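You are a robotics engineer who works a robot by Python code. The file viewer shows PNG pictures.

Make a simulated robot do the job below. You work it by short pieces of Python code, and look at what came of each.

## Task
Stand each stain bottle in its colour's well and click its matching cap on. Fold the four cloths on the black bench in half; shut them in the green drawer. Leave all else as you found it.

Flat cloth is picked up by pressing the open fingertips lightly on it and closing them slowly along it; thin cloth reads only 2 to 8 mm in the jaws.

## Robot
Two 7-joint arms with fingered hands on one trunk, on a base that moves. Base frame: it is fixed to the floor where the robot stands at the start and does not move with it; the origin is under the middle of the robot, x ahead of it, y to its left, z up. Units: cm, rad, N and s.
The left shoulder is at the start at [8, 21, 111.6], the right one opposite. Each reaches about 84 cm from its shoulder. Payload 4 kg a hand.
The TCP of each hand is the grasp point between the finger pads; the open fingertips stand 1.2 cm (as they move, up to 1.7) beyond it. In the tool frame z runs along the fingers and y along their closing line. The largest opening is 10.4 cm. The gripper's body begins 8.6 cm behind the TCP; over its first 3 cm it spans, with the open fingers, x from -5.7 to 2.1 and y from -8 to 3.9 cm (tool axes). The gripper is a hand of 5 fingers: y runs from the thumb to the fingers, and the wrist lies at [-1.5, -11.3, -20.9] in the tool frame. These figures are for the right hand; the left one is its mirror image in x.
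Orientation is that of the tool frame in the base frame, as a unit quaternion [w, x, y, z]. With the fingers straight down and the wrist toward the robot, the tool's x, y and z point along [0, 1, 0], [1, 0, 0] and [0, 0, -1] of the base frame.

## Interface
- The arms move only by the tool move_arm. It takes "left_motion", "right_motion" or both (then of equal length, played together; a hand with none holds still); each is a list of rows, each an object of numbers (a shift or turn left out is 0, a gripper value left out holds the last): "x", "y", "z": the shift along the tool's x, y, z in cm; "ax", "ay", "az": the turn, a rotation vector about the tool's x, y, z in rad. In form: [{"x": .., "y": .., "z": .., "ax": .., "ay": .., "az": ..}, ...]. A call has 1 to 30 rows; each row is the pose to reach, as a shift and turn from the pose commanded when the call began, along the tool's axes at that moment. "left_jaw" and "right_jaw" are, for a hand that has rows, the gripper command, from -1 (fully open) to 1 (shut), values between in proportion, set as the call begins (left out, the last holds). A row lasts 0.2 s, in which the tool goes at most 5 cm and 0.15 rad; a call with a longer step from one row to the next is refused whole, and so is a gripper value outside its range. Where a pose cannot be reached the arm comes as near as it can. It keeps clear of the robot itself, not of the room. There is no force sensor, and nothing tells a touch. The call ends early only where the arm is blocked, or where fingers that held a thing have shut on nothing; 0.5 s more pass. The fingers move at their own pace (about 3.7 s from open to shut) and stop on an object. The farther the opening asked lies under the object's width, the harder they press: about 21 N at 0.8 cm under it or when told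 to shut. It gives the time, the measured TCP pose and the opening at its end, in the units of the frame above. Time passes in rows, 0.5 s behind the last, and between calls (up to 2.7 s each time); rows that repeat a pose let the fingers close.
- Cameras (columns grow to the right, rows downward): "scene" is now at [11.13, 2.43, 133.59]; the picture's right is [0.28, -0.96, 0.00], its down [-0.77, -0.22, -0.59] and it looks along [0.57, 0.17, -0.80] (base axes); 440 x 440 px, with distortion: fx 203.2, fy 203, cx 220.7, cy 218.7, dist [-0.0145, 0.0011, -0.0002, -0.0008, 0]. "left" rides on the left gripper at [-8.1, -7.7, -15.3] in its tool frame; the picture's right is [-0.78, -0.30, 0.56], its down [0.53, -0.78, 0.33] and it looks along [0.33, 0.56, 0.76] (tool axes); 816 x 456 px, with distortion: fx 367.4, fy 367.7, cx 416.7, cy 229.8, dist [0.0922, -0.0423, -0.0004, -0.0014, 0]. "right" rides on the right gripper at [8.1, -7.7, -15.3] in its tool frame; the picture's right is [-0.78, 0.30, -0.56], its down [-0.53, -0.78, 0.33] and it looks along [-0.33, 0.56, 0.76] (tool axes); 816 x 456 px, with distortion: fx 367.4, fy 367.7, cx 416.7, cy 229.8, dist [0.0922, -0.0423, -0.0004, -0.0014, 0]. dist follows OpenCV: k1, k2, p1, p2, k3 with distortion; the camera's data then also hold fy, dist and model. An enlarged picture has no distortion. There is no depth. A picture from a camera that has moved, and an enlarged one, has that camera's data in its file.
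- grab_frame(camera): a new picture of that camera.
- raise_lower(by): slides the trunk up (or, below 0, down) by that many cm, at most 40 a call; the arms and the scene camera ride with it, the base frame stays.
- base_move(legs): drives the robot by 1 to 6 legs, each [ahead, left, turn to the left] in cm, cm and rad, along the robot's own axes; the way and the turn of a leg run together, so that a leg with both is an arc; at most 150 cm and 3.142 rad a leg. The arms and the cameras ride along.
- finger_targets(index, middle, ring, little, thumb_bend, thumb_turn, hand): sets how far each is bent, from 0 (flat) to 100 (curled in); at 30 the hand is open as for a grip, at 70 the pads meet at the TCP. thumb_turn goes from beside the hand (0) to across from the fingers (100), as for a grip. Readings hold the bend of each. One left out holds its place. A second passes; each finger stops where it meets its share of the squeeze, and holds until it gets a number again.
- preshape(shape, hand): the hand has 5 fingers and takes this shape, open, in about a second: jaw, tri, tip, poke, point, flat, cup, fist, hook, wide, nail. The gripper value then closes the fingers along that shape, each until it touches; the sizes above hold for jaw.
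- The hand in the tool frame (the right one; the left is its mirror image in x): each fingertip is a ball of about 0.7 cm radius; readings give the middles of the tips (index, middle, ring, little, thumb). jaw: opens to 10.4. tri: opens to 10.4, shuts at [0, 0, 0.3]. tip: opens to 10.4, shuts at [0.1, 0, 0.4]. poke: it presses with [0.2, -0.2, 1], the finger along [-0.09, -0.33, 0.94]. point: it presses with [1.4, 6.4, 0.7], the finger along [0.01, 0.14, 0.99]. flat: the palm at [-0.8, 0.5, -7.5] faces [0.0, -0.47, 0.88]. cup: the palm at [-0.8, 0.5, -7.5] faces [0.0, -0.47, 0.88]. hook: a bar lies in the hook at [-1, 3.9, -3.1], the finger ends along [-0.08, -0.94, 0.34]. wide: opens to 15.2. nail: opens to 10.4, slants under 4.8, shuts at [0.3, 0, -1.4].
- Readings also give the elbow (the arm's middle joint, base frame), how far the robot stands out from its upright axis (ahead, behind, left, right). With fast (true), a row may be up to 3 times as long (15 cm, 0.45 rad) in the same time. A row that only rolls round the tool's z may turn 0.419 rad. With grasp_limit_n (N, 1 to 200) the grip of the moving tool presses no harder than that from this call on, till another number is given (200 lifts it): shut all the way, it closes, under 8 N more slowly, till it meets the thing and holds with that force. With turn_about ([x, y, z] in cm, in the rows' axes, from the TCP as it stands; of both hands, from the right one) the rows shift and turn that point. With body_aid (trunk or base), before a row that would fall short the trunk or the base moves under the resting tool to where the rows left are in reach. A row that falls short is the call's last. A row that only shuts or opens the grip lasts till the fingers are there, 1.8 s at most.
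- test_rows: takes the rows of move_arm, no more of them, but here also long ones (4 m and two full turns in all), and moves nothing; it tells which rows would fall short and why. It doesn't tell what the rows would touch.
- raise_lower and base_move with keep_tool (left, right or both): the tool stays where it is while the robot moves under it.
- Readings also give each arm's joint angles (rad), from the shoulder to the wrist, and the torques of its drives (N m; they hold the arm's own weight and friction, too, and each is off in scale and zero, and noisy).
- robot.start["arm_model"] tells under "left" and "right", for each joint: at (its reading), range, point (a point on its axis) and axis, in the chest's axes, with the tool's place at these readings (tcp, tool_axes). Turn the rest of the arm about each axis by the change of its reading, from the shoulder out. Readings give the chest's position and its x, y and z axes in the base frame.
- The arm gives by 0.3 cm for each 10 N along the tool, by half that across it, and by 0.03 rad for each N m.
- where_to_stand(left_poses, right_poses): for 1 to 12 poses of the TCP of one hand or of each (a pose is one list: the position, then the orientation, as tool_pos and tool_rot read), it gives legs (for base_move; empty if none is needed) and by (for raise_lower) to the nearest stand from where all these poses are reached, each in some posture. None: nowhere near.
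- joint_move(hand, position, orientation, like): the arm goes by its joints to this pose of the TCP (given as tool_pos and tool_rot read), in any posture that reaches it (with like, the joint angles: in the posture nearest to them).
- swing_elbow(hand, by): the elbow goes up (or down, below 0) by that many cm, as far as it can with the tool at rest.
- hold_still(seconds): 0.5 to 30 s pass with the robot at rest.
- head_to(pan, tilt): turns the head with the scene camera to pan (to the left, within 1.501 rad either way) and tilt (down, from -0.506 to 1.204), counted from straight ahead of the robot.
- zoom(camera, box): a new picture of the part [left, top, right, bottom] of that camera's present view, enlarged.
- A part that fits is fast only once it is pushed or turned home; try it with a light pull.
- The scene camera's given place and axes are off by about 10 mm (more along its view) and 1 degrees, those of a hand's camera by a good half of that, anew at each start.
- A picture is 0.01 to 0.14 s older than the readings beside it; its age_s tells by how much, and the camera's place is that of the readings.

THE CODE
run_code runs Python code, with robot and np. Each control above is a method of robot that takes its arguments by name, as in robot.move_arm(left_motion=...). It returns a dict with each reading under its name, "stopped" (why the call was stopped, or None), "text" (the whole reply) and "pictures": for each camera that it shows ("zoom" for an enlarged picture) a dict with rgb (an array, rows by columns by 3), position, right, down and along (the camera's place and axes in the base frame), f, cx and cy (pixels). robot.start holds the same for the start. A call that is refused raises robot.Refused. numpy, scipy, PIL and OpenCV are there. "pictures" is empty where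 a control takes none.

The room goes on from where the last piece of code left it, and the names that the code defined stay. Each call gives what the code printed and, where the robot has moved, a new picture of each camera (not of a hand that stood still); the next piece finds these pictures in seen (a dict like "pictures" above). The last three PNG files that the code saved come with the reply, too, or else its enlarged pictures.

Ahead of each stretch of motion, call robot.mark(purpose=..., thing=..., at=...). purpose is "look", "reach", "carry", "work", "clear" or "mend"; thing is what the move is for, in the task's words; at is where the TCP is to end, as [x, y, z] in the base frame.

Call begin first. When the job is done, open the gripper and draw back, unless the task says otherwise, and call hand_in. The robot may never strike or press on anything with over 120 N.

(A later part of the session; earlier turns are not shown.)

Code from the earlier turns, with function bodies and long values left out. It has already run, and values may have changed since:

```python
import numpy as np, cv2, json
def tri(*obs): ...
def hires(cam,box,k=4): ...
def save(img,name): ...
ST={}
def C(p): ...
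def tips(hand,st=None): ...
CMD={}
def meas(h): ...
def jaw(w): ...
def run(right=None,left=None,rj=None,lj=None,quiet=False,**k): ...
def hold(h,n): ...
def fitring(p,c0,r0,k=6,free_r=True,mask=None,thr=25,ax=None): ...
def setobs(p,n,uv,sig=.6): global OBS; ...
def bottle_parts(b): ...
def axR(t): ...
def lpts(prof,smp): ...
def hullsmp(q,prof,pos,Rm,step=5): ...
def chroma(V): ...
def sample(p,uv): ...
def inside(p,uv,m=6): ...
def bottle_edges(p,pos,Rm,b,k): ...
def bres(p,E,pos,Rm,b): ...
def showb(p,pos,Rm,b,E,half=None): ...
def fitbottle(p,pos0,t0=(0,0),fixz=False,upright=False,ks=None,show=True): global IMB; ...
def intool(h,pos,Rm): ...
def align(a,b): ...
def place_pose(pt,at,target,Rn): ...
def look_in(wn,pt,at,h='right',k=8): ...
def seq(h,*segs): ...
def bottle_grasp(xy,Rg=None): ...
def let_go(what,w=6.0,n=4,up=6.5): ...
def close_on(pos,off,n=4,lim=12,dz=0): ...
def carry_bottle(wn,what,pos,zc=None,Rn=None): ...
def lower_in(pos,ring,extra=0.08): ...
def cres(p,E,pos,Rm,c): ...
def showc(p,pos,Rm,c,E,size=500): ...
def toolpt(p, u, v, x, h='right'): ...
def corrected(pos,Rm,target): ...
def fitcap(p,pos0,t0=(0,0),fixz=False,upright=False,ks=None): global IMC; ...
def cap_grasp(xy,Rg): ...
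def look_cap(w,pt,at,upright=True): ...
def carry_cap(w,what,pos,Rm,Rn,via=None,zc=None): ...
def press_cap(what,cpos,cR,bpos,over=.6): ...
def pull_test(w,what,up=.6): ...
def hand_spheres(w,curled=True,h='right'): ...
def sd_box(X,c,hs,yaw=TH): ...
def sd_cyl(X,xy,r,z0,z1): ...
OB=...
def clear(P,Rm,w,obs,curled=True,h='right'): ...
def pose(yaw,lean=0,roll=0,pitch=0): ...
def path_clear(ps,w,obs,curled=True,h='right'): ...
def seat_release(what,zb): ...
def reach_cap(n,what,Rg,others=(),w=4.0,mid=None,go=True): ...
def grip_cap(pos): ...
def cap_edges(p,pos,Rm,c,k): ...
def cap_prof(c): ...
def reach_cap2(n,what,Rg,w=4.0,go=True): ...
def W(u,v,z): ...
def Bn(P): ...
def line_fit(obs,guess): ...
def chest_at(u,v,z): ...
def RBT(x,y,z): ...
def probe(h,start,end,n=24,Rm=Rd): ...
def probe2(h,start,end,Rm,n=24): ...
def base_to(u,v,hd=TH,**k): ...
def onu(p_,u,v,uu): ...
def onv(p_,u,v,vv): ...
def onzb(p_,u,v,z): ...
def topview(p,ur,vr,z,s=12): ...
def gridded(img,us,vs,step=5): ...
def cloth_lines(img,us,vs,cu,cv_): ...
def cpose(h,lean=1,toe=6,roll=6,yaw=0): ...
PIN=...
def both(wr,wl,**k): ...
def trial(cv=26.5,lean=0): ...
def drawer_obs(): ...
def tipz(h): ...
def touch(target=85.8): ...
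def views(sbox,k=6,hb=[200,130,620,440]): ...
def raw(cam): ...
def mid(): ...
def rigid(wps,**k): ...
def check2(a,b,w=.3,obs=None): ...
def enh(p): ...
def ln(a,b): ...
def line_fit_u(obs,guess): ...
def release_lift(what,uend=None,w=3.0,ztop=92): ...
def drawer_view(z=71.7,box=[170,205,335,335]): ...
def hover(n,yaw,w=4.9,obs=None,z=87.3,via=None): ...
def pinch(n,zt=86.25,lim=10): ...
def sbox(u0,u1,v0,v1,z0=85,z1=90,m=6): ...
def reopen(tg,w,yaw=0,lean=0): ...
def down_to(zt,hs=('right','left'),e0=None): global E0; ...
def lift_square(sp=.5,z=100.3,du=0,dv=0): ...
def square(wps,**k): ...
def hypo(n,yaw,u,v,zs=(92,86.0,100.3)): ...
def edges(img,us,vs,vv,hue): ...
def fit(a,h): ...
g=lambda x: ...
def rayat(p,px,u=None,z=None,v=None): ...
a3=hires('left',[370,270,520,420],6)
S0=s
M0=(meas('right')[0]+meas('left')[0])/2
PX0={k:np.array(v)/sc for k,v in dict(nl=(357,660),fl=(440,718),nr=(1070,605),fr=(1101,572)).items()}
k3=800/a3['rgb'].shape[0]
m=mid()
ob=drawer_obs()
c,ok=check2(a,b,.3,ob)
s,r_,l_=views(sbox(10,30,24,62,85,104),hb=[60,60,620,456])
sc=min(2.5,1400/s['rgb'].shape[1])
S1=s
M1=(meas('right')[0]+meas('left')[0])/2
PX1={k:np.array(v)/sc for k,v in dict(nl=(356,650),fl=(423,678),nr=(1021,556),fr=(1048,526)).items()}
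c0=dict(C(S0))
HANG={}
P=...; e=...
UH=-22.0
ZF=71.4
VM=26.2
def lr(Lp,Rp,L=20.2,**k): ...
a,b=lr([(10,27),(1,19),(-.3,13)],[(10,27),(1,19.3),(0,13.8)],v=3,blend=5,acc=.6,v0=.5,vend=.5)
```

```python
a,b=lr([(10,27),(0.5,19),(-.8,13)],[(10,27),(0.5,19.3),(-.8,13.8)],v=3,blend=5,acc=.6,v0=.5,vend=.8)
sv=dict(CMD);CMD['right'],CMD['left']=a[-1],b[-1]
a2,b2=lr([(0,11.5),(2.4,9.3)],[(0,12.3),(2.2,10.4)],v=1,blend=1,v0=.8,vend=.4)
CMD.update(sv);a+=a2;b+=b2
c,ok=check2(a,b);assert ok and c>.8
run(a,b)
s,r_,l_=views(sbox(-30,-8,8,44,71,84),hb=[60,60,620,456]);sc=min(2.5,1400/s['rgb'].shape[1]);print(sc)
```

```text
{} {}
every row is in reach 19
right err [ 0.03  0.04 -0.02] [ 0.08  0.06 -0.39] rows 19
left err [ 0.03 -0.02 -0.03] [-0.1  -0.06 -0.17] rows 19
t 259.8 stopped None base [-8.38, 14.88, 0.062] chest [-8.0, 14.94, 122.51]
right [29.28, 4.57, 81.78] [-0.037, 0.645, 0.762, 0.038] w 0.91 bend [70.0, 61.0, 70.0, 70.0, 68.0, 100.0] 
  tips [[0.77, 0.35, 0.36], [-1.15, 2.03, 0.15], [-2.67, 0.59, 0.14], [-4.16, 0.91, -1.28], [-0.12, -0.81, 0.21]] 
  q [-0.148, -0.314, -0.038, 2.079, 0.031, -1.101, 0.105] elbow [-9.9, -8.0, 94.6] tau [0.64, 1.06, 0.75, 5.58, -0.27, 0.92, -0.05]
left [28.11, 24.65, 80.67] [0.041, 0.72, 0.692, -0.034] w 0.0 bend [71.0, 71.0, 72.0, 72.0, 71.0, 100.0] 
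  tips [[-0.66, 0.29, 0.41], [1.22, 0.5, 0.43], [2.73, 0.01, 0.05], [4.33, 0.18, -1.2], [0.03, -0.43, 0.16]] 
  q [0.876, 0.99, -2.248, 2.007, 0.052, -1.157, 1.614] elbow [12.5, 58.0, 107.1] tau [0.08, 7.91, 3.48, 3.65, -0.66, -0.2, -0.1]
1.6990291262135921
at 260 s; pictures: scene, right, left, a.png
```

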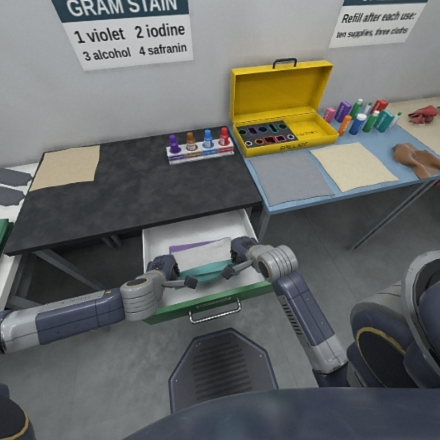

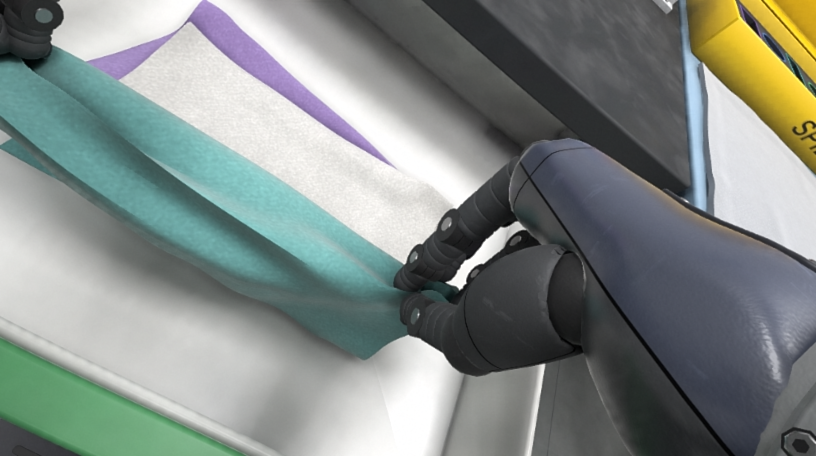

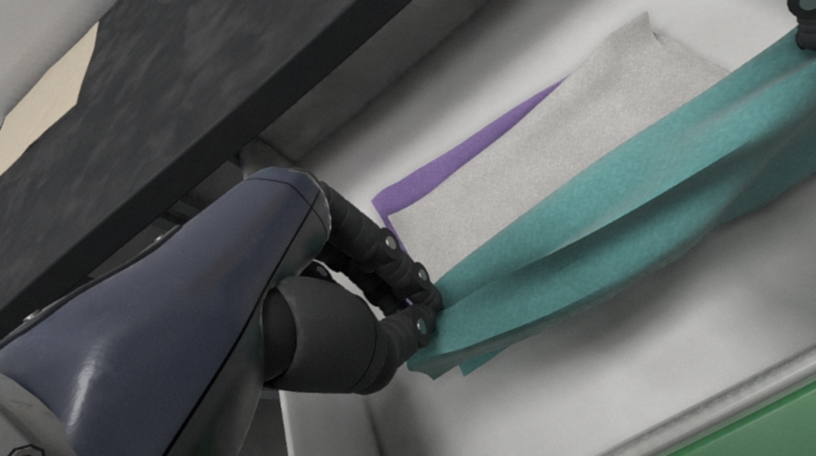

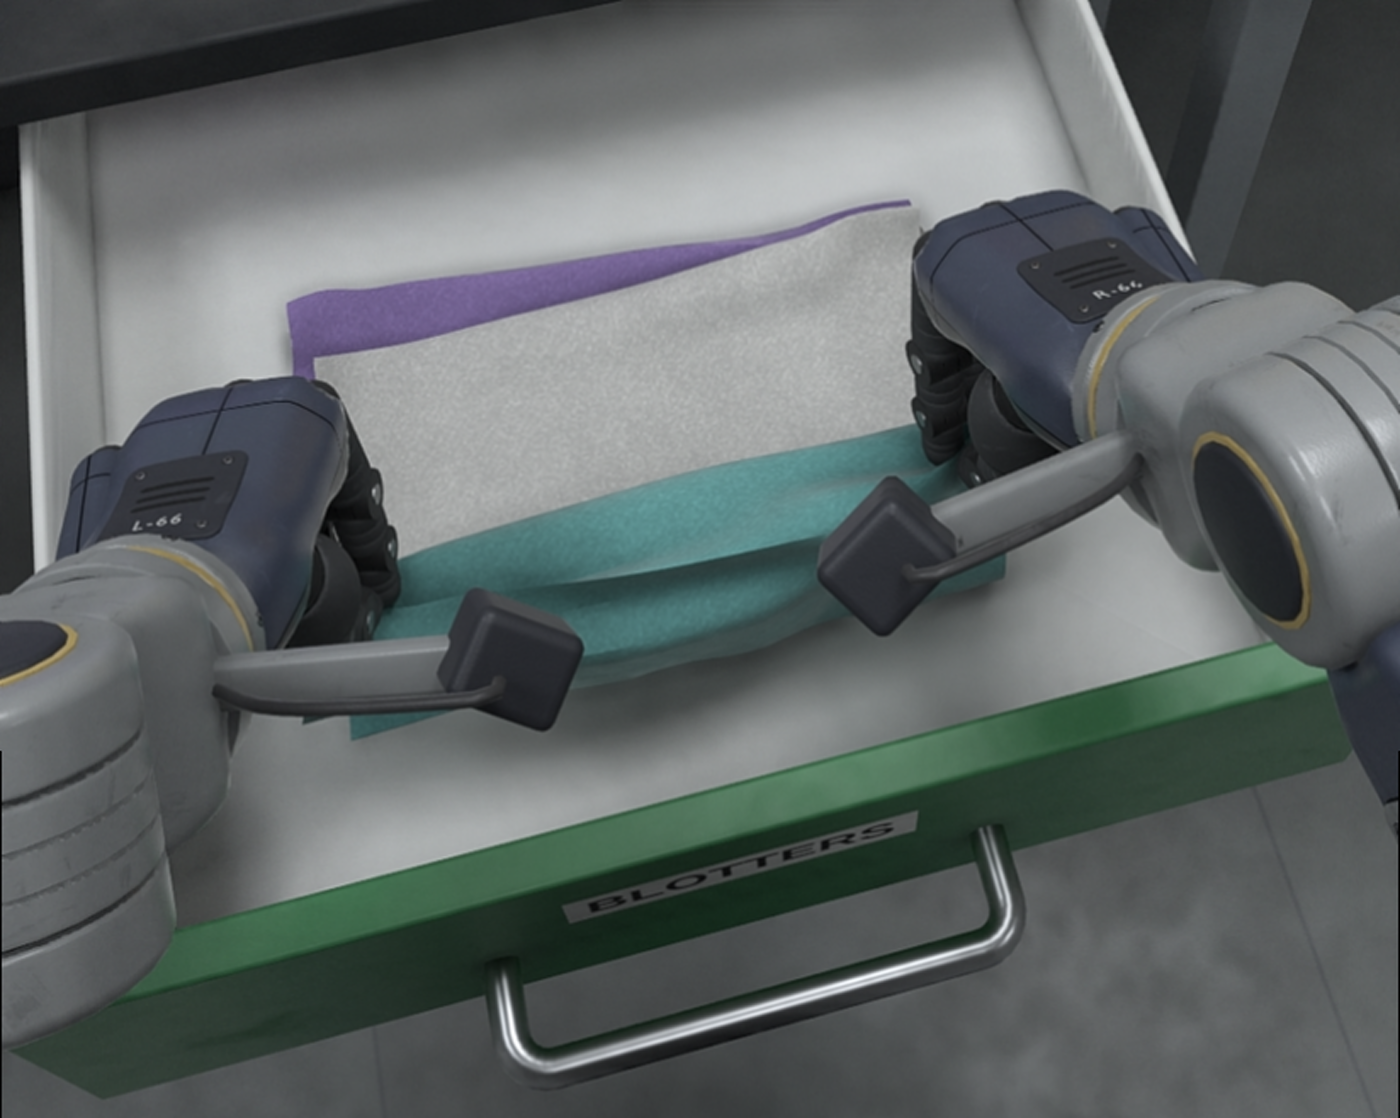

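```python
lr_=seen['left'];lr_=dict(lr_,cam='left');rr_=dict(seen['right'],cam='right')
for nm,(sp,lp) in dict(fl=((352,739),(464,376)),nl=((303,723),(434,379))).items():
    P,e=tri((C(s),sp[0]/sc,sp[1]/sc),(C(raw('left')),*lp));print(nm,Bn(P),e)
P,e=tri((C(s),1005/sc,576/sc),(C(raw('right')),367,359));print('nr',Bn(P),e)
print(Bn(meas('left')[0]),Bn(meas('right')[0]))
a3=hires('left',[380,290,560,420],5);save(g(a3['rgb']),'a.png')
```

```text
fl [-21.17  38.27  71.8 ] [0.02 0.02]
nl [-20.93  39.51  73.92] [0.02 0.02]
nr [-21.83  14.83  73.98] [0.07 0.07]
[-19.57  36.26  80.67] [-19.77  16.15  81.78]
at 260 s; pictures: a.png
```

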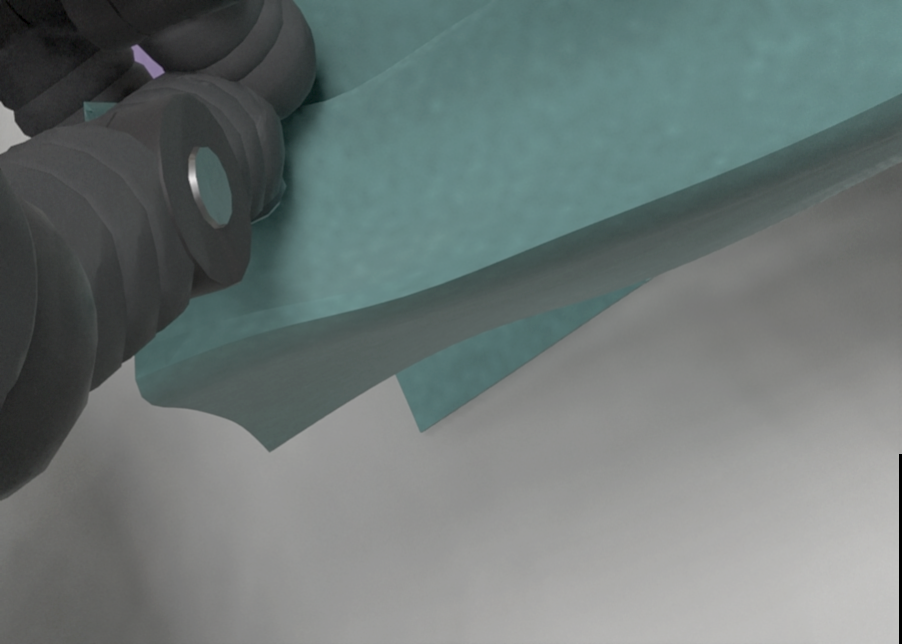

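```python
a,b=lr([(2.6,7.2,-.7),(5.0,6.7,-.7),(7.0,5.4,-.6)],[(3.8,9.9),(6.3,8.5),(8.7,6.2)],v=.9,blend=1,v0=.5,vend=.4)
c,ok=check2(a,b);assert ok and c>.8
run(a,b)
s,r_,l_=views(sbox(-30,-8,8,44,71,84),hb=[0,60,620,456]);sc=min(2.5,1400/s['rgb'].shape[1]);print(sc)
```

```text
{} {}
every row is in reach 10
right err [-0.    0.01 -0.07] [ 0.15  0.14 -0.38] rows 10
left err [ 0.05 -0.02 -0.03] [-0.1  -0.06 -0.17] rows 10
t 262.2 stopped None base [-8.38, 14.88, 0.062] chest [-7.93, 14.93, 122.52]
right [35.77, 4.41, 77.53] [-0.038, 0.645, 0.762, 0.038] w 0.91 bend [70.0, 61.0, 70.0, 70.0, 68.0, 100.0] 
  tips [[0.77, 0.35, 0.36], [-1.15, 2.03, 0.15], [-2.67, 0.59, 0.14], [-4.16, 0.91, -1.28], [-0.12, -0.81, 0.21]] 
  q [-0.127, -0.117, 0.005, 1.794, 0.087, -1.019, 0.033] elbow [-4.3, -6.6, 93.0] tau [0.88, 3.64, 0.96, 5.8, -0.05, 1.05, -0.07]
left [32.76, 24.33, 76.77] [0.041, 0.72, 0.692, -0.034] w 0.0 bend [70.0, 71.0, 72.0, 72.0, 71.0, 100.0] 
  tips [[-0.66, 0.29, 0.41], [1.22, 0.5, 0.43], [2.73, 0.01, 0.05], [4.33, 0.18, -1.2], [0.04, -0.29, 0.07]] 
  q [0.78, 0.965, -2.18, 1.777, 0.091, -1.007, 1.595] elbow [14.2, 56.3, 106.4] tau [0.73, 8.29, 3.42, 3.51, -0.75, -0.09, 0.0]
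1.6990291262135921
at 262 s; pictures: scene, right, left, a.png
```

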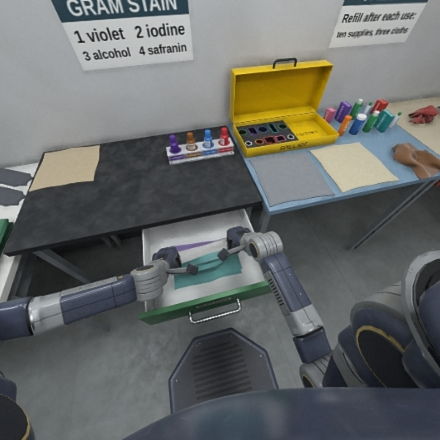

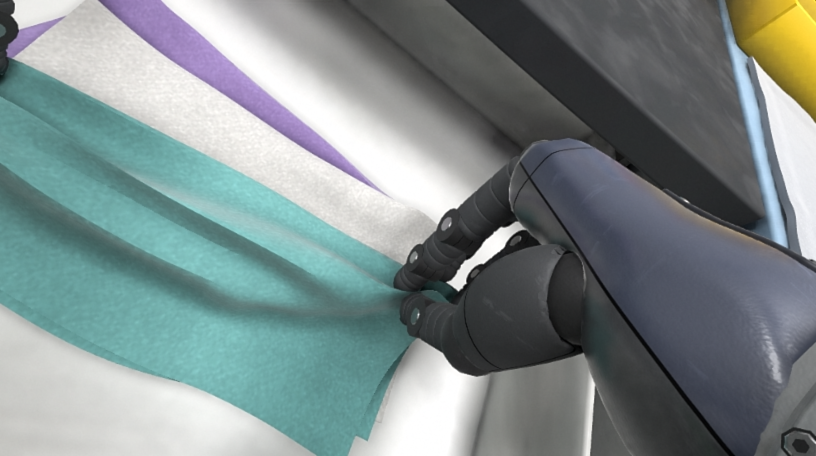

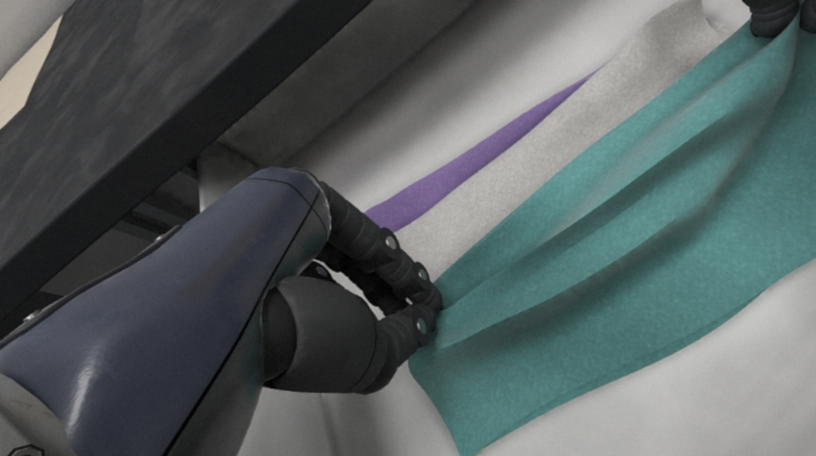

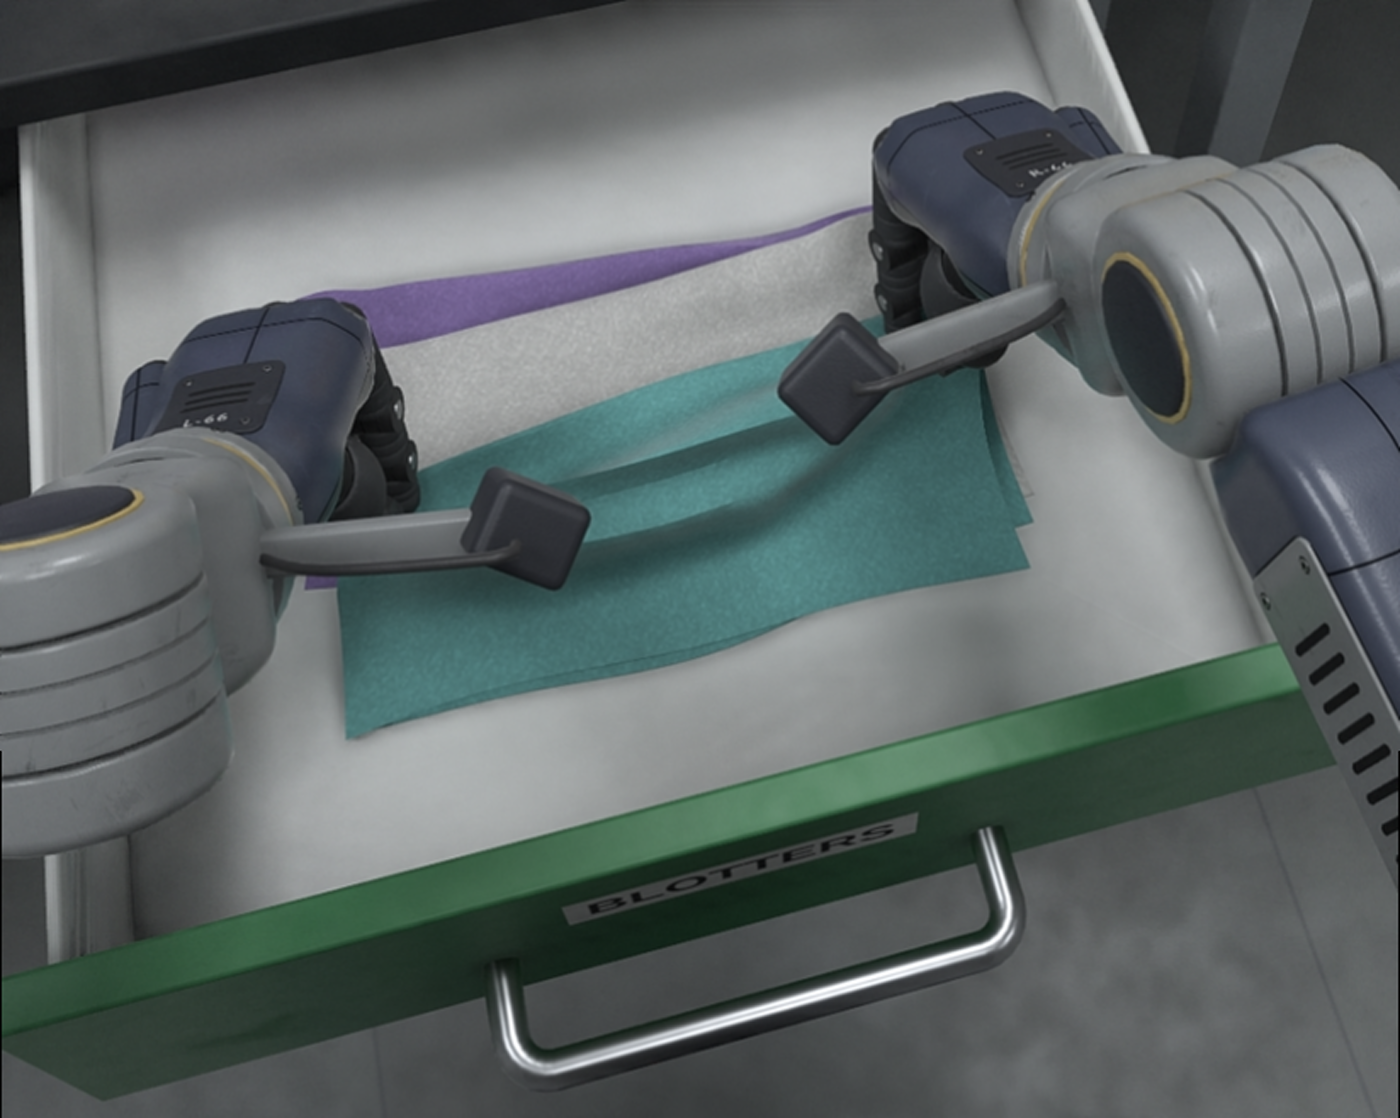

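```python
a,b=lr([(8.5,4.3,-.5),(9.4,3.1,-.5)],[(10.6,4.5),(11.7,3.0)],v=.9,blend=1,v0=.5,vend=.4)
c,ok=check2(a,b);assert ok and c>.8
run(a,b)
s,r_,l_=views(sbox(-30,-3,8,44,71,80),hb=[0,60,620,456]);sc=min(2.5,1400/s['rgb'].shape[1]);print(sc)
```

```text
{'floor': 1.9} {'floor': 2.0}
every row is in reach 6
right err [-0.05 -0.01 -0.01] [ 0.08  0.06 -0.39] rows 6
left err [-0.    0.01 -0.03] [-0.1  -0.06 -0.17] rows 6
t 264.0 stopped None base [-8.38, 14.88, 0.062] chest [-7.96, 14.94, 122.52]
right [38.71, 4.72, 74.39] [-0.037, 0.645, 0.762, 0.038] w 0.91 bend [70.0, 61.0, 70.0, 70.0, 68.0, 100.0] 
  tips [[0.77, 0.35, 0.36], [-1.15, 2.03, 0.15], [-2.67, 0.59, 0.14], [-4.16, 0.91, -1.28], [-0.12, -0.81, 0.21]] 
  q [-0.124, -0.03, 0.009, 1.613, 0.099, -0.925, 0.012] elbow [-1.8, -6.1, 92.6] tau [0.76, 4.86, 0.96, 5.24, -0.05, 1.02, -0.03]
left [35.1, 24.61, 74.47] [0.041, 0.72, 0.692, -0.034] w 0.0 bend [70.0, 71.0, 72.0, 72.0, 71.0, 100.0] 
  tips [[-0.66, 0.29, 0.41], [1.22, 0.5, 0.43], [2.73, 0.01, 0.05], [4.33, 0.18, -1.2], [0.04, -0.29, 0.07]] 
  q [0.744, 0.939, -2.15, 1.646, 0.101, -0.916, 1.574] elbow [14.6, 55.4, 105.7] tau [0.35, 9.12, 3.77, 3.6, -0.65, -0.09, -0.03]
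1.7632241813602014
at 264 s; pictures: scene, right, left, a.png
```

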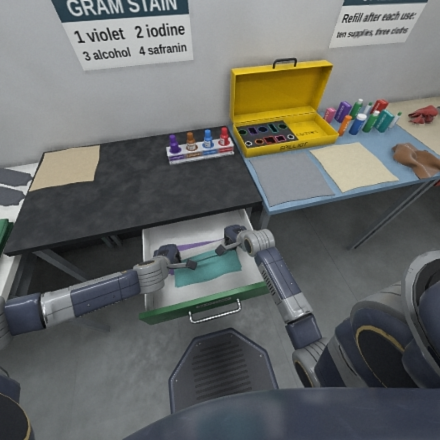

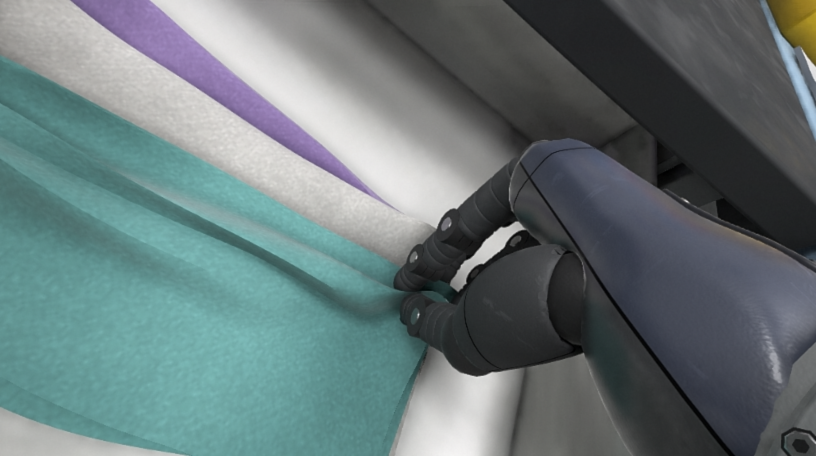

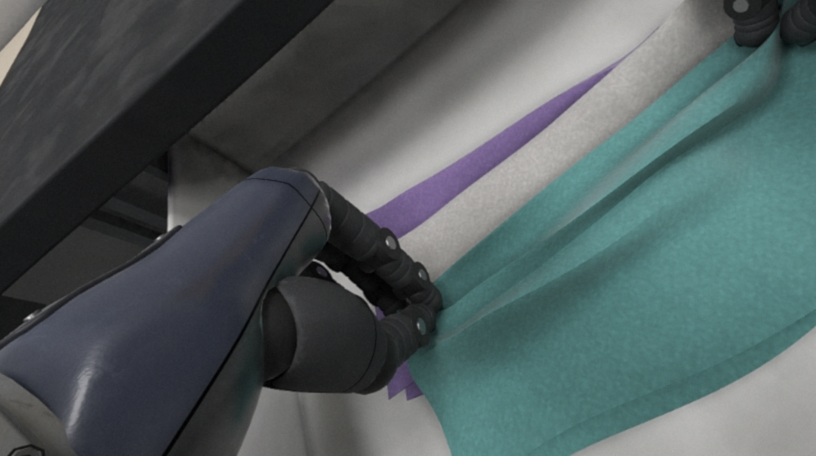

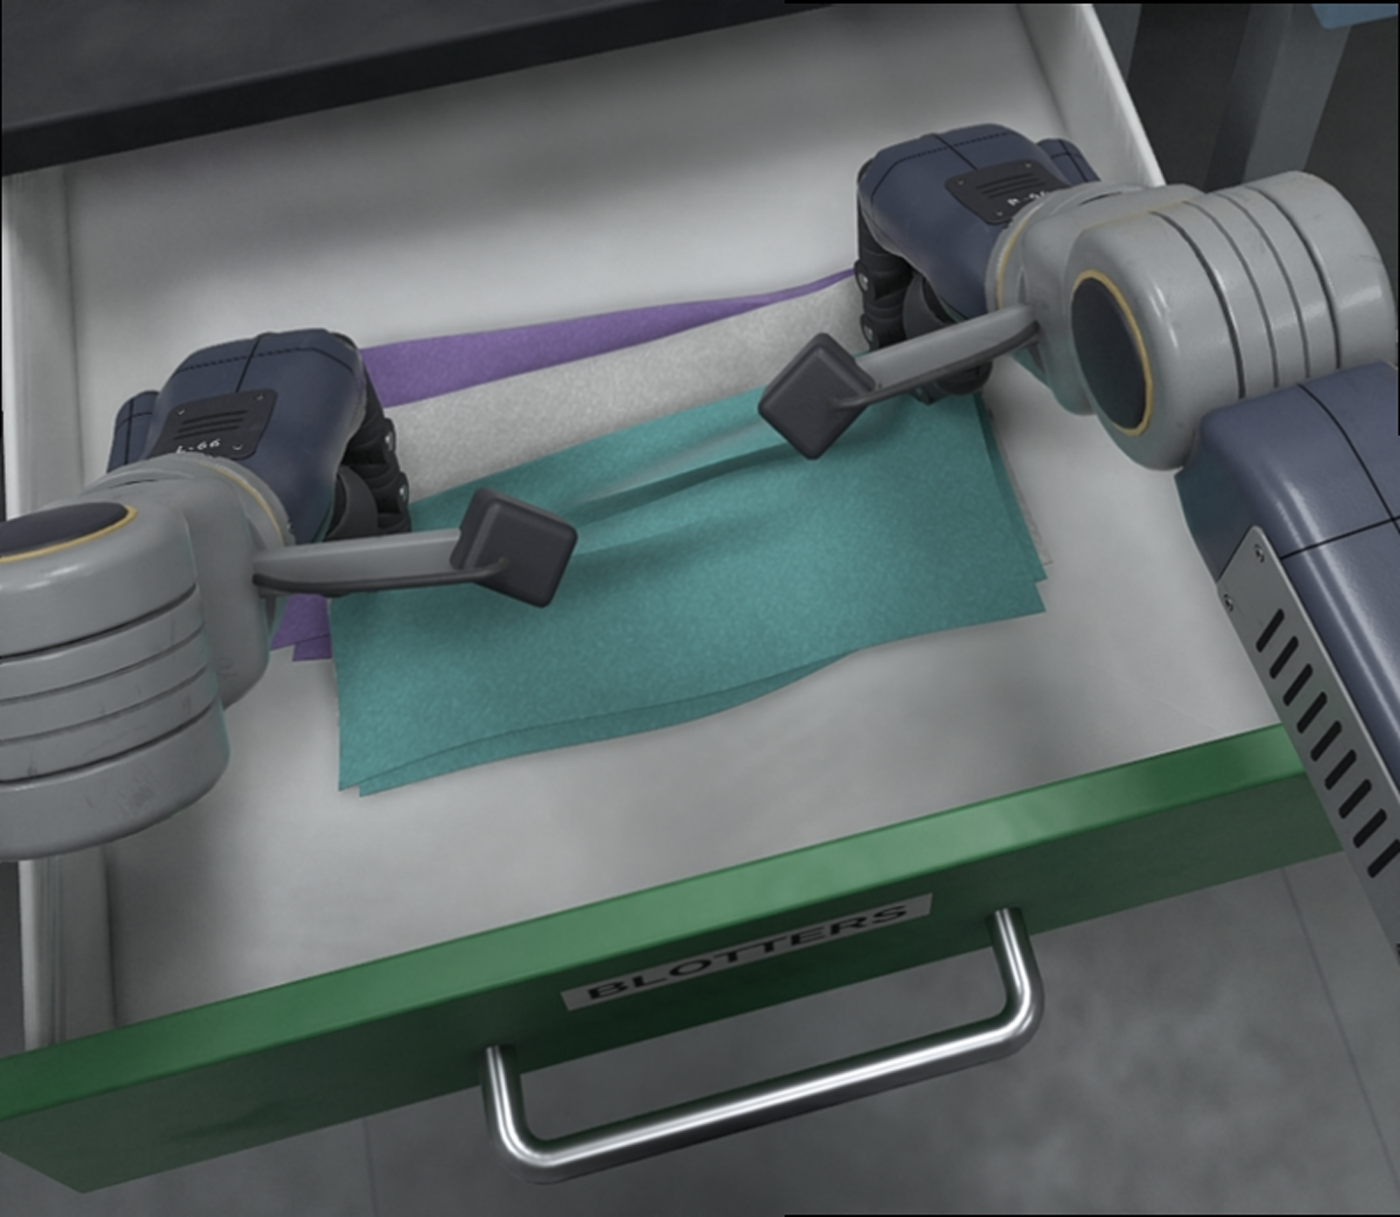

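```python
release_lift('folded teal cloth',uend=mid()[0]+1.5)
s=drawer_view(box=sbox(-30,10,3,49,71,80))
```

```text
{'floor': 1.9} {'floor': 2.0}
every row is in reach 15
right err [-0.01 -0.04 -0.03] [-0.01  0.12 -0.22] rows 15
left err [ 0.07  0.04 -0.05] [-0.1  -0.06 -0.17] rows 15
t 268.5 stopped None base [-8.38, 14.88, 0.062] chest [-7.9, 14.97, 122.5]
right [39.84, 10.78, 91.92] [-0.037, 0.644, 0.763, 0.037] w 3.07 bend [58.0, 58.0, 58.0, 58.0, 58.0, 100.0] 
  tips [[0.52, 2.19, 0.37], [-1.09, 2.21, 0.36], [-2.6, 2.29, 0.06], [-4.27, 2.48, -1.2], [0.03, -2.27, 0.29]] 
  q [-0.241, 0.293, -0.079, 1.911, -0.028, -1.541, 0.244] elbow [7.6, -3.7, 93.2] tau [0.62, 7.41, 0.55, 4.27, 0.06, 1.03, -0.03]
left [36.26, 30.72, 92.0] [0.041, 0.72, 0.692, -0.034] w 2.88 bend [59.0, 58.0, 58.0, 59.0, 59.0, 100.0] 
  tips [[-0.62, 2.27, 0.44], [1.08, 2.24, 0.41], [2.75, 2.29, 0.13], [4.28, 2.45, -1.17], [0.01, -2.3, 0.2]] 
  q [0.929, 1.396, -1.89, 2.044, 0.644, -1.031, 1.34] elbow [13.2, 62.2, 117.9] tau [-0.39, 9.9, 4.57, 1.68, -0.75, 0.27, 0.05]
at 268 s; pictures: scene, right, left, a.png
```

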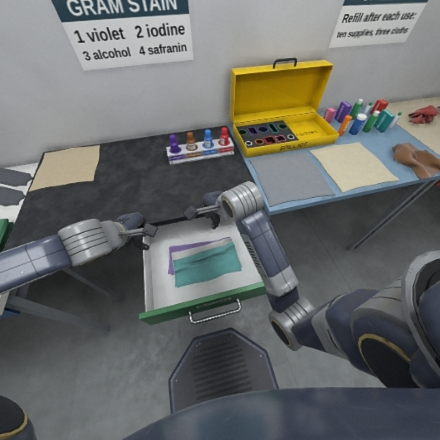

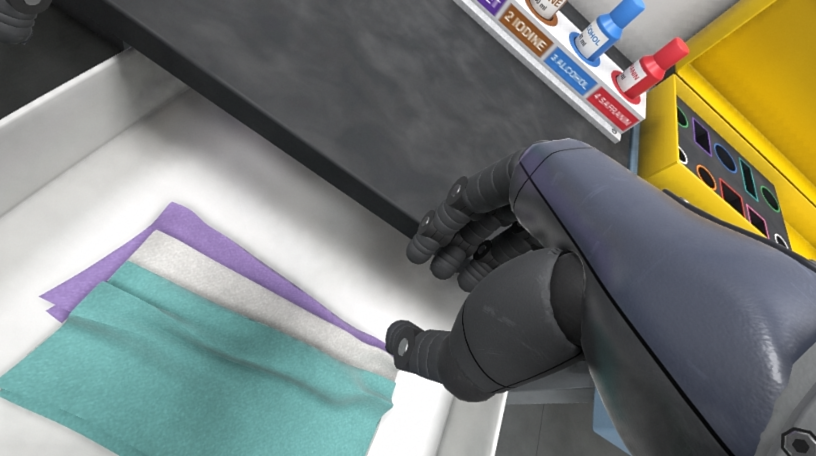

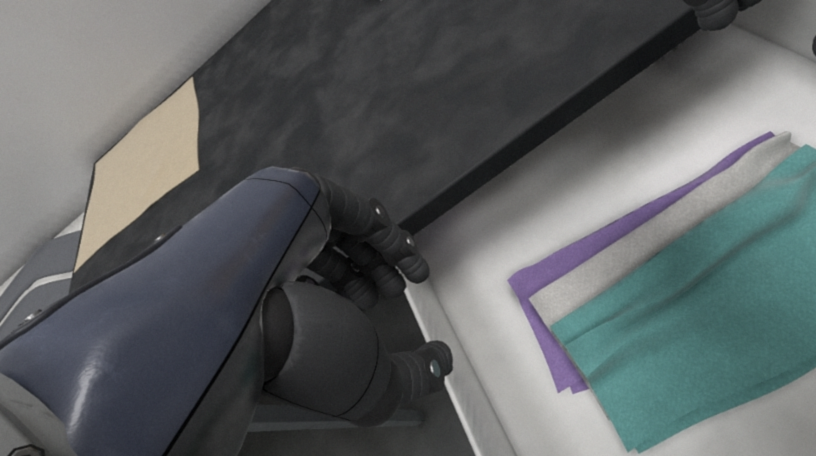

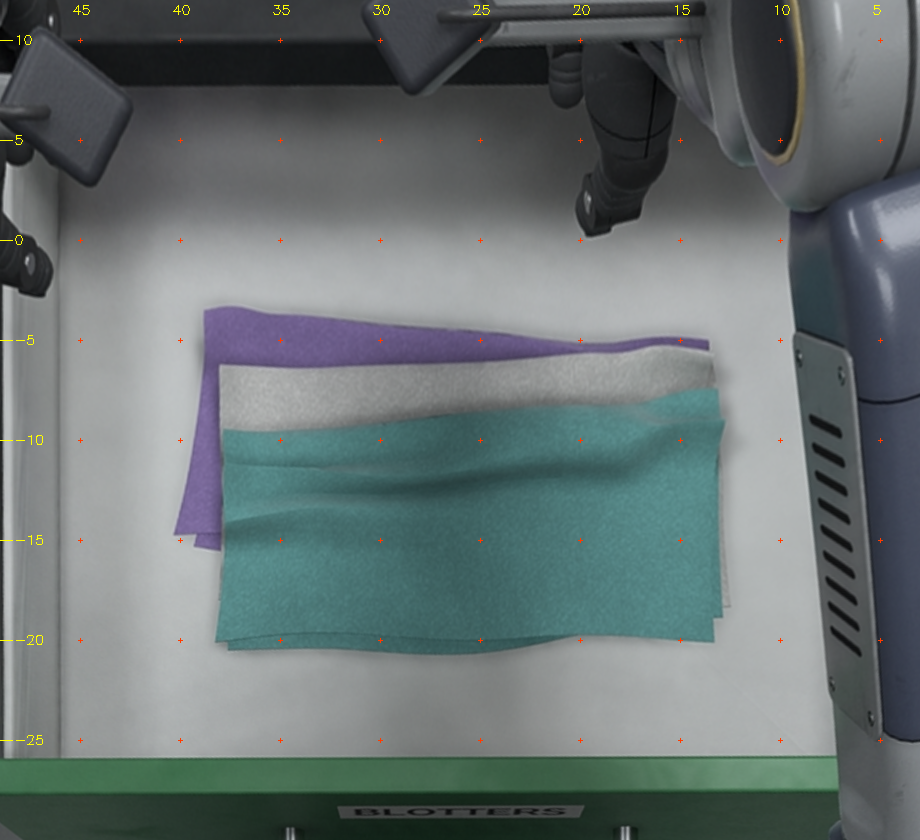

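```python
a1=hires('right',[0,190,410,456],3);a2=hires('left',[490,120,816,456],3)
save(np.hstack([fit(a2['rgb'],800),fit(a1['rgb'],800)]),'a.png');print(a1['rgb'].shape,a2['rgb'].shape)
```

```text
(790, 1221, 3) (994, 976, 3)
at 268 s; pictures: none, as the robot has not moved
```

```python
save(np.hstack([fit(a2['rgb'],660),fit(a1['rgb'],660)]),'a.png')
```

```text
at 268 s; pictures: a.png
```

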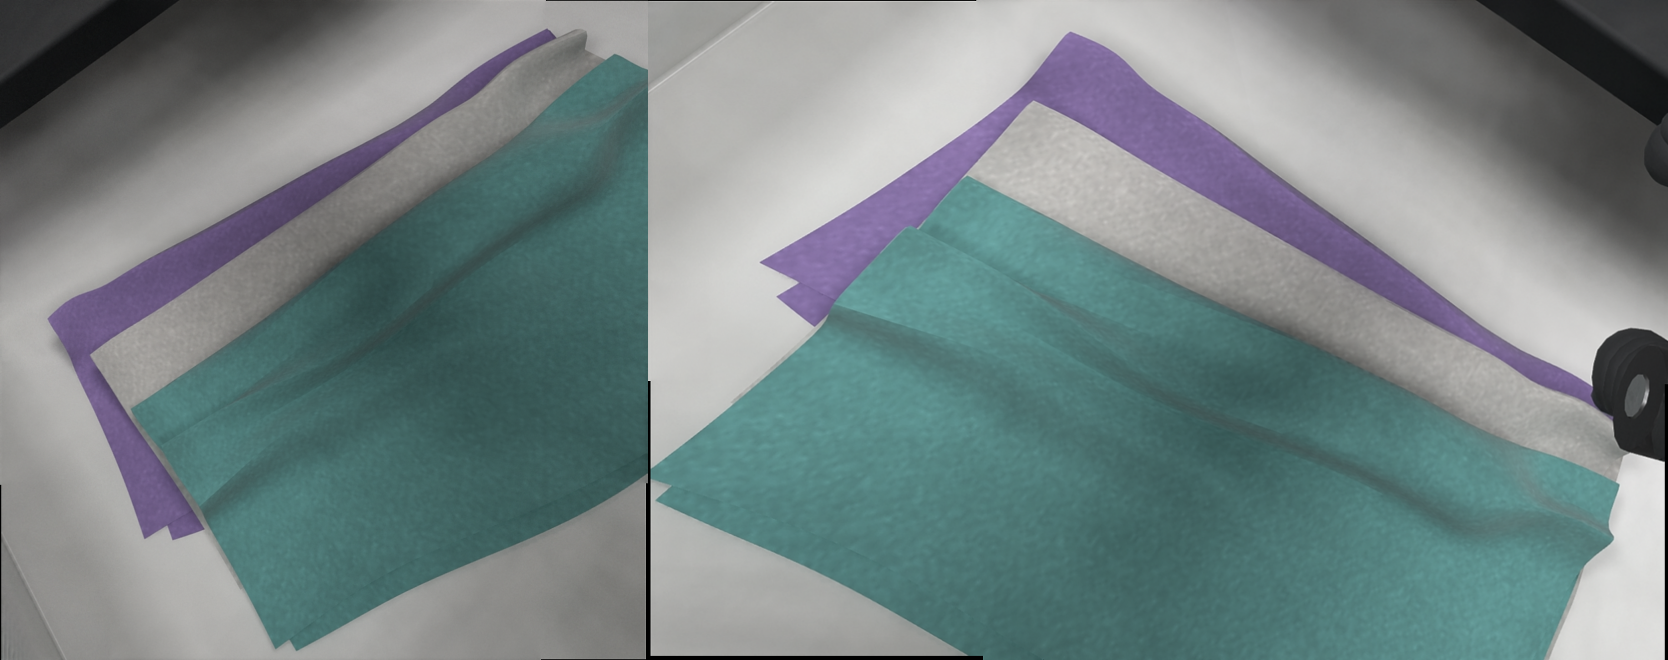

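```python
robot.mark(purpose='reach',thing='tan cloth',at=W(*PIN['tan']['right'],86.1).tolist())
r=base_to(-30,61.5)
print(mid())
s=hires('scene',sbox(24,55,58,94,85,86),6)
img,us,vs=topview(s,(22,56),(56,96),85.3,20);save(gridded(img,us,vs),'a.png')
edges(img,us,vs,[65,66.5,69,76,83.5,86.1,87.5],20)
```

```text
base [-29.33  60.43] 0.065 None t 271.5
[17.5  63.1  91.94]
65 27.55 52.75 mid 40.15
66.5 27.75 52.7 mid 40.23
69 28.1 52.75 mid 40.43
76 31.5 53.6 mid 42.55
83.5 28.25 52.9 mid 40.58
86.1 31.5 52.8 mid 42.15
87.5 31.9 52.8 mid 42.35
at 271 s; pictures: scene, right, left, a.png
```

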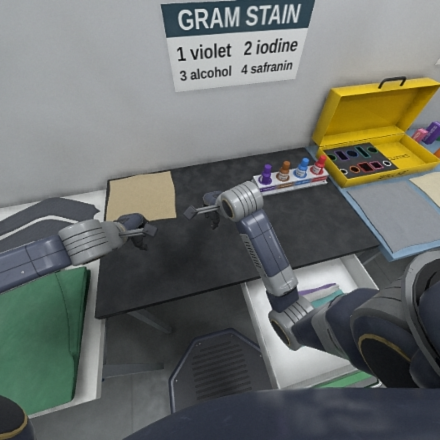

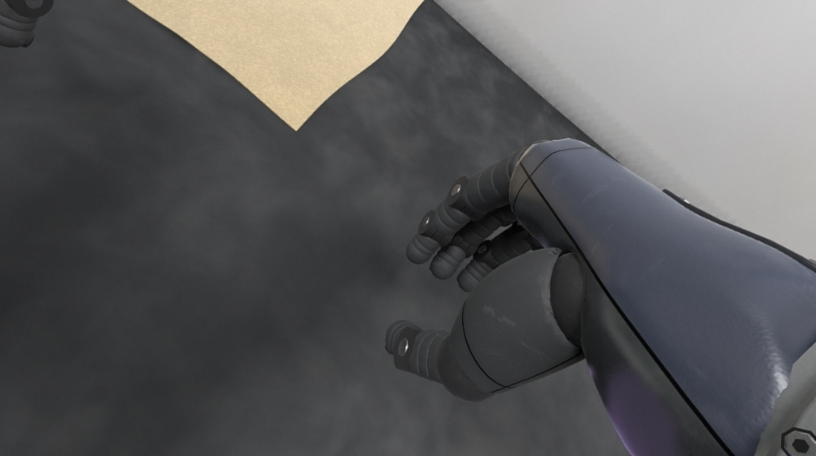

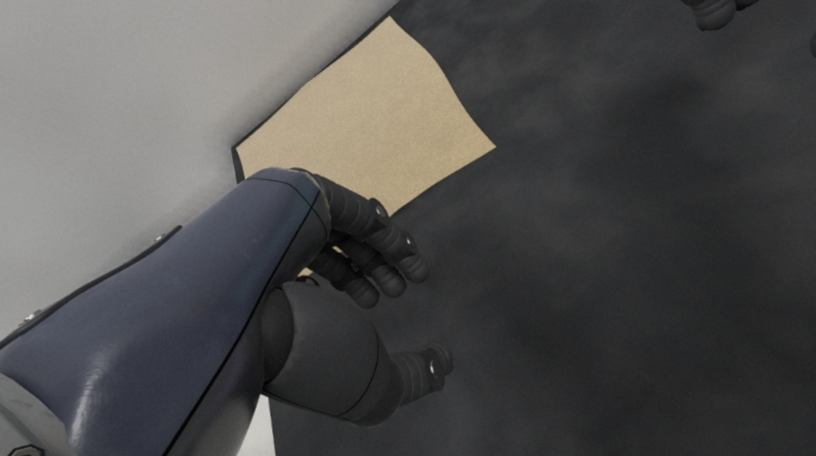

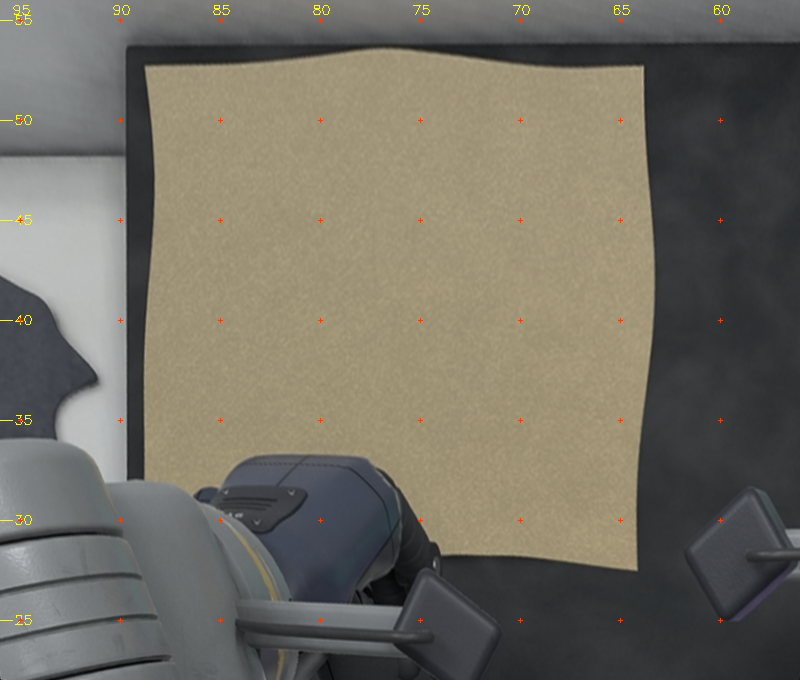

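```python
yaw=.6
RR,RL=cpose('right',.5,yaw=yaw),cpose('left',.5,yaw=yaw)
P_=dict(right=(40.45,66.45),left=(40.9,85.7))
a,b=both([(W(P_['right'][0]-1,P_['right'][1]-.4,91),RR),(W(*P_['right'],87.2),RR)],[(W(P_['left'][0]-1,P_['left'][1]-.3,91),RL),(W(*P_['left'],87.2),RL)],v=3.2,blend=4,v0=1,vend=.5)
ob=drawer_obs();ob.update({k:OB[k] for k in('wall','rack','b1','b2')})
c,ok=check2(a,b,7.0,ob);print(c,ok)
assert ok and c>.7
run(a,b,rj=jaw(7.0),lj=jaw(7.0));print(Bn(tips('right')),Bn(tips('left')))
assert all(abs(ST[h+'_gripper_width']-7)<.4 for h in('right','left')) and not ST['stopped']
down_to(86.12)
```

```text
{'bench': 0.9} {'bench': 0.9}
every row is in reach 12
0.9 True
right err [ 0.05 -0.05 -0.01] [ 0.09  0.03 -0.28] rows 12
left err [ 0.01 -0.21  0.12] [ 0.01 -0.    0.07] rows 12
t 274.9 stopped None base [16.73, 48.11, 0.065] chest [17.45, 48.16, 122.49]
right [85.99, 58.79, 87.19] [-0.034, 0.64, 0.766, 0.041] w 6.96 bend [43.0, 43.0, 43.0, 45.0, 43.0, 99.0] 
  tips [[0.58, 4.19, 0.38], [-1.06, 4.16, 0.39], [-2.82, 4.26, 0.11], [-4.24, 4.07, -1.25], [0.02, -4.31, 0.28]] 
  q [-0.393, 1.035, -0.11, 0.552, -0.059, -0.923, 0.419] elbow [48.7, 38.1, 105.5] tau [0.26, 16.42, 0.59, 5.85, -0.2, 0.9, 0.01]
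left [85.09, 77.87, 87.32] [0.043, 0.715, 0.697, -0.03] w 7.1 bend [43.0, 43.0, 43.0, 44.0, 42.0, 99.0] 
  tips [[-0.69, 4.23, 0.5], [1.06, 4.18, 0.38], [2.78, 4.31, 0.03], [4.28, 4.27, -1.19], [0.02, -4.27, 0.34]] 
  q [0.625, 1.347, -1.752, 0.864, 1.459, -0.613, 0.25] elbow [45.2, 89.5, 116.2] tau [-0.23, 17.37, 4.26, 0.78, -0.09, 0.94, 0.04]
[[44.6  67.46 86.95]
 [44.75 65.84 86.77]
 [45.04 64.08 86.87]
 [45.   62.51 88.07]
 [36.21 65.97 86.83]] [[45.04 84.36 86.98]
 [45.16 86.11 86.92]
 [45.45 87.84 87.09]
 [45.53 89.46 88.15]
 [36.65 85.87 86.9 ]]
right err [-0.   -0.03  0.13] [ 0.1  -0.13 -0.29] rows 3
left err [ 0.03 -0.16  0.29] [-0.07 -0.08  0.07] rows 3
t 276.0 stopped None base [16.73, 48.11, 0.065] chest [17.37, 48.13, 122.5]
right [85.94, 58.81, 86.26] [-0.033, 0.64, 0.766, 0.042] w 6.96 bend [43.0, 43.0, 43.0, 45.0, 43.0, 99.0] 
  tips [[0.58, 4.19, 0.38], [-1.06, 4.16, 0.39], [-2.82, 4.26, 0.11], [-4.24, 4.07, -1.25], [0.02, -4.31, 0.28]] 
  q [-0.394, 1.031, -0.112, 0.525, -0.063, -0.892, 0.424] elbow [48.6, 38.1, 105.4] tau [0.48, 16.09, 0.39, 4.51, -0.14, 0.7, -0.01]
left [85.11, 77.92, 86.29] [0.044, 0.715, 0.697, -0.03] w 7.1 bend [43.0, 43.0, 43.0, 44.0, 42.0, 99.0] 
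  tips [[-0.69, 4.23, 0.5], [1.06, 4.18, 0.38], [2.78, 4.31, 0.03], [4.28, 4.27, -1.19], [0.02, -4.27, 0.34]] 
  q [0.614, 1.323, -1.747, 0.834, 1.459, -0.6, 0.227] elbow [45.3, 89.2, 115.5] tau [-0.31, 15.51, 3.62, 0.3, 0.0, 0.47, -0.08]
right give 0.14 [86.04 85.85 85.95 87.15 85.89]
left give 0.17 [85.95 85.89 86.06 87.12 85.86]
at 276 s; pictures: scene, right, left
```

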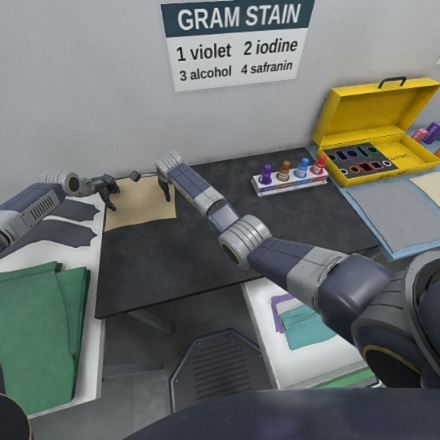

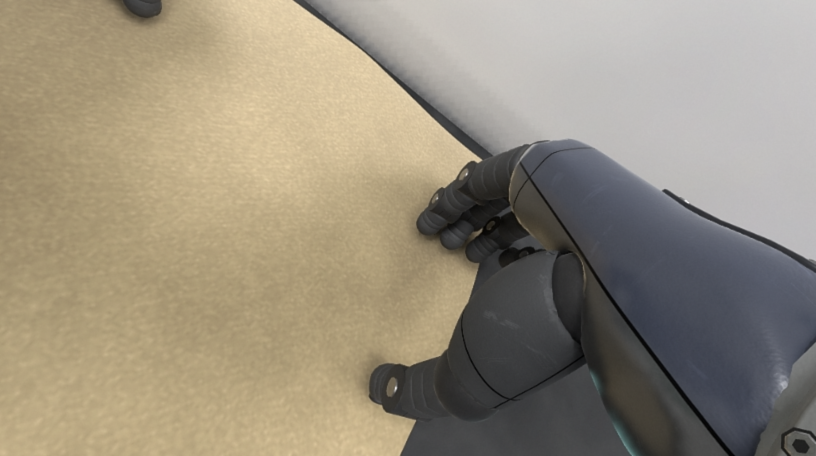

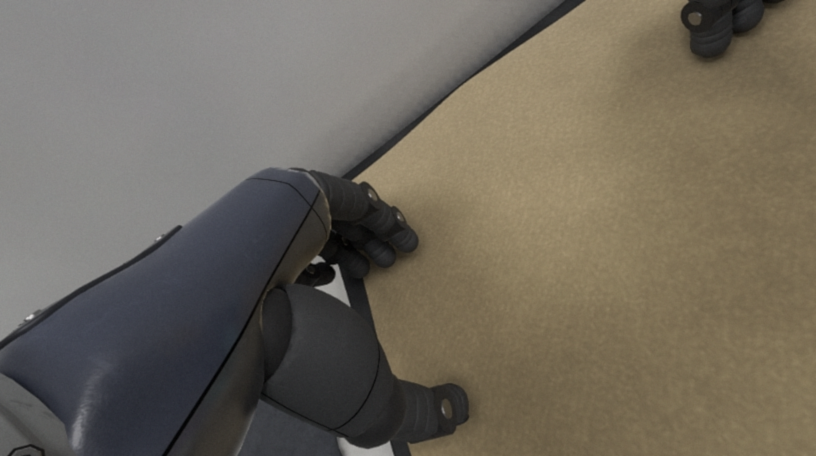

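```python
robot.mark(purpose='work',thing='tan cloth (pinch its middle line to fold it)',at=CMD['right'][0].tolist())
run(hold('right',13),hold('left',13),rj=1,lj=1,grasp_limit_n=12)
s,r_,l_=views(sbox(24,55,56,94,85,95))
img,us,vs=topview(s,(22,56),(56,96),85.3,20);save(gridded(img,us,vs),'c.png')
edges(img,us,vs,[65,66.5,69,76,83.5,86.1,87.5],20)
```

```text
right err [-0.1  -0.02  0.15] [ 0.16  0.12 -0.27] rows 13
left err [-0.02 -0.16  0.18] [ 0.01 -0.    0.07] rows 13
t 283.4 stopped None base [16.73, 48.11, 0.065] chest [17.31, 48.13, 122.49]
right [85.84, 58.82, 86.28] [-0.035, 0.64, 0.766, 0.041] w 0.67 bend [70.0, 64.0, 71.0, 57.0, 68.0, 100.0] 
  tips [[0.69, 0.36, 0.41], [-1.13, 1.73, 0.18], [-2.76, 0.5, 0.09], [-4.17, 2.75, -1.22], [-0.02, -0.88, 0.29]] 
  q [-0.394, 1.031, -0.11, 0.524, -0.061, -0.895, 0.422] elbow [48.6, 38.2, 105.4] tau [0.92, 15.45, 0.51, 4.29, -0.45, 0.93, -0.03]
left [85.06, 77.92, 86.18] [0.043, 0.715, 0.697, -0.03] w 0.0 bend [71.0, 71.0, 72.0, 72.0, 70.0, 100.0] 
  tips [[-0.51, 0.09, 0.36], [1.14, 0.48, 0.26], [2.78, -0.02, 0.03], [4.32, 0.21, -1.16], [0.21, -0.58, 0.2]] 
  q [0.613, 1.319, -1.747, 0.833, 1.459, -0.599, 0.225] elbow [45.3, 89.2, 115.4] tau [-0.17, 16.03, 4.12, 0.12, -0.06, 0.83, -0.06]
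65 30.3 46.25 mid 38.28
66.5 30.3 50.7 mid 40.5
69 30.2 51.0 mid 40.6
76 29.15 51.7 mid 40.43
83.5 28.55 51.8 mid 40.18
86.1 27.95 51.8 mid 39.88
87.5 27.55 51.0 mid 39.28
at 283 s; pictures: scene, right, left, b.png, a.png, c.png
```

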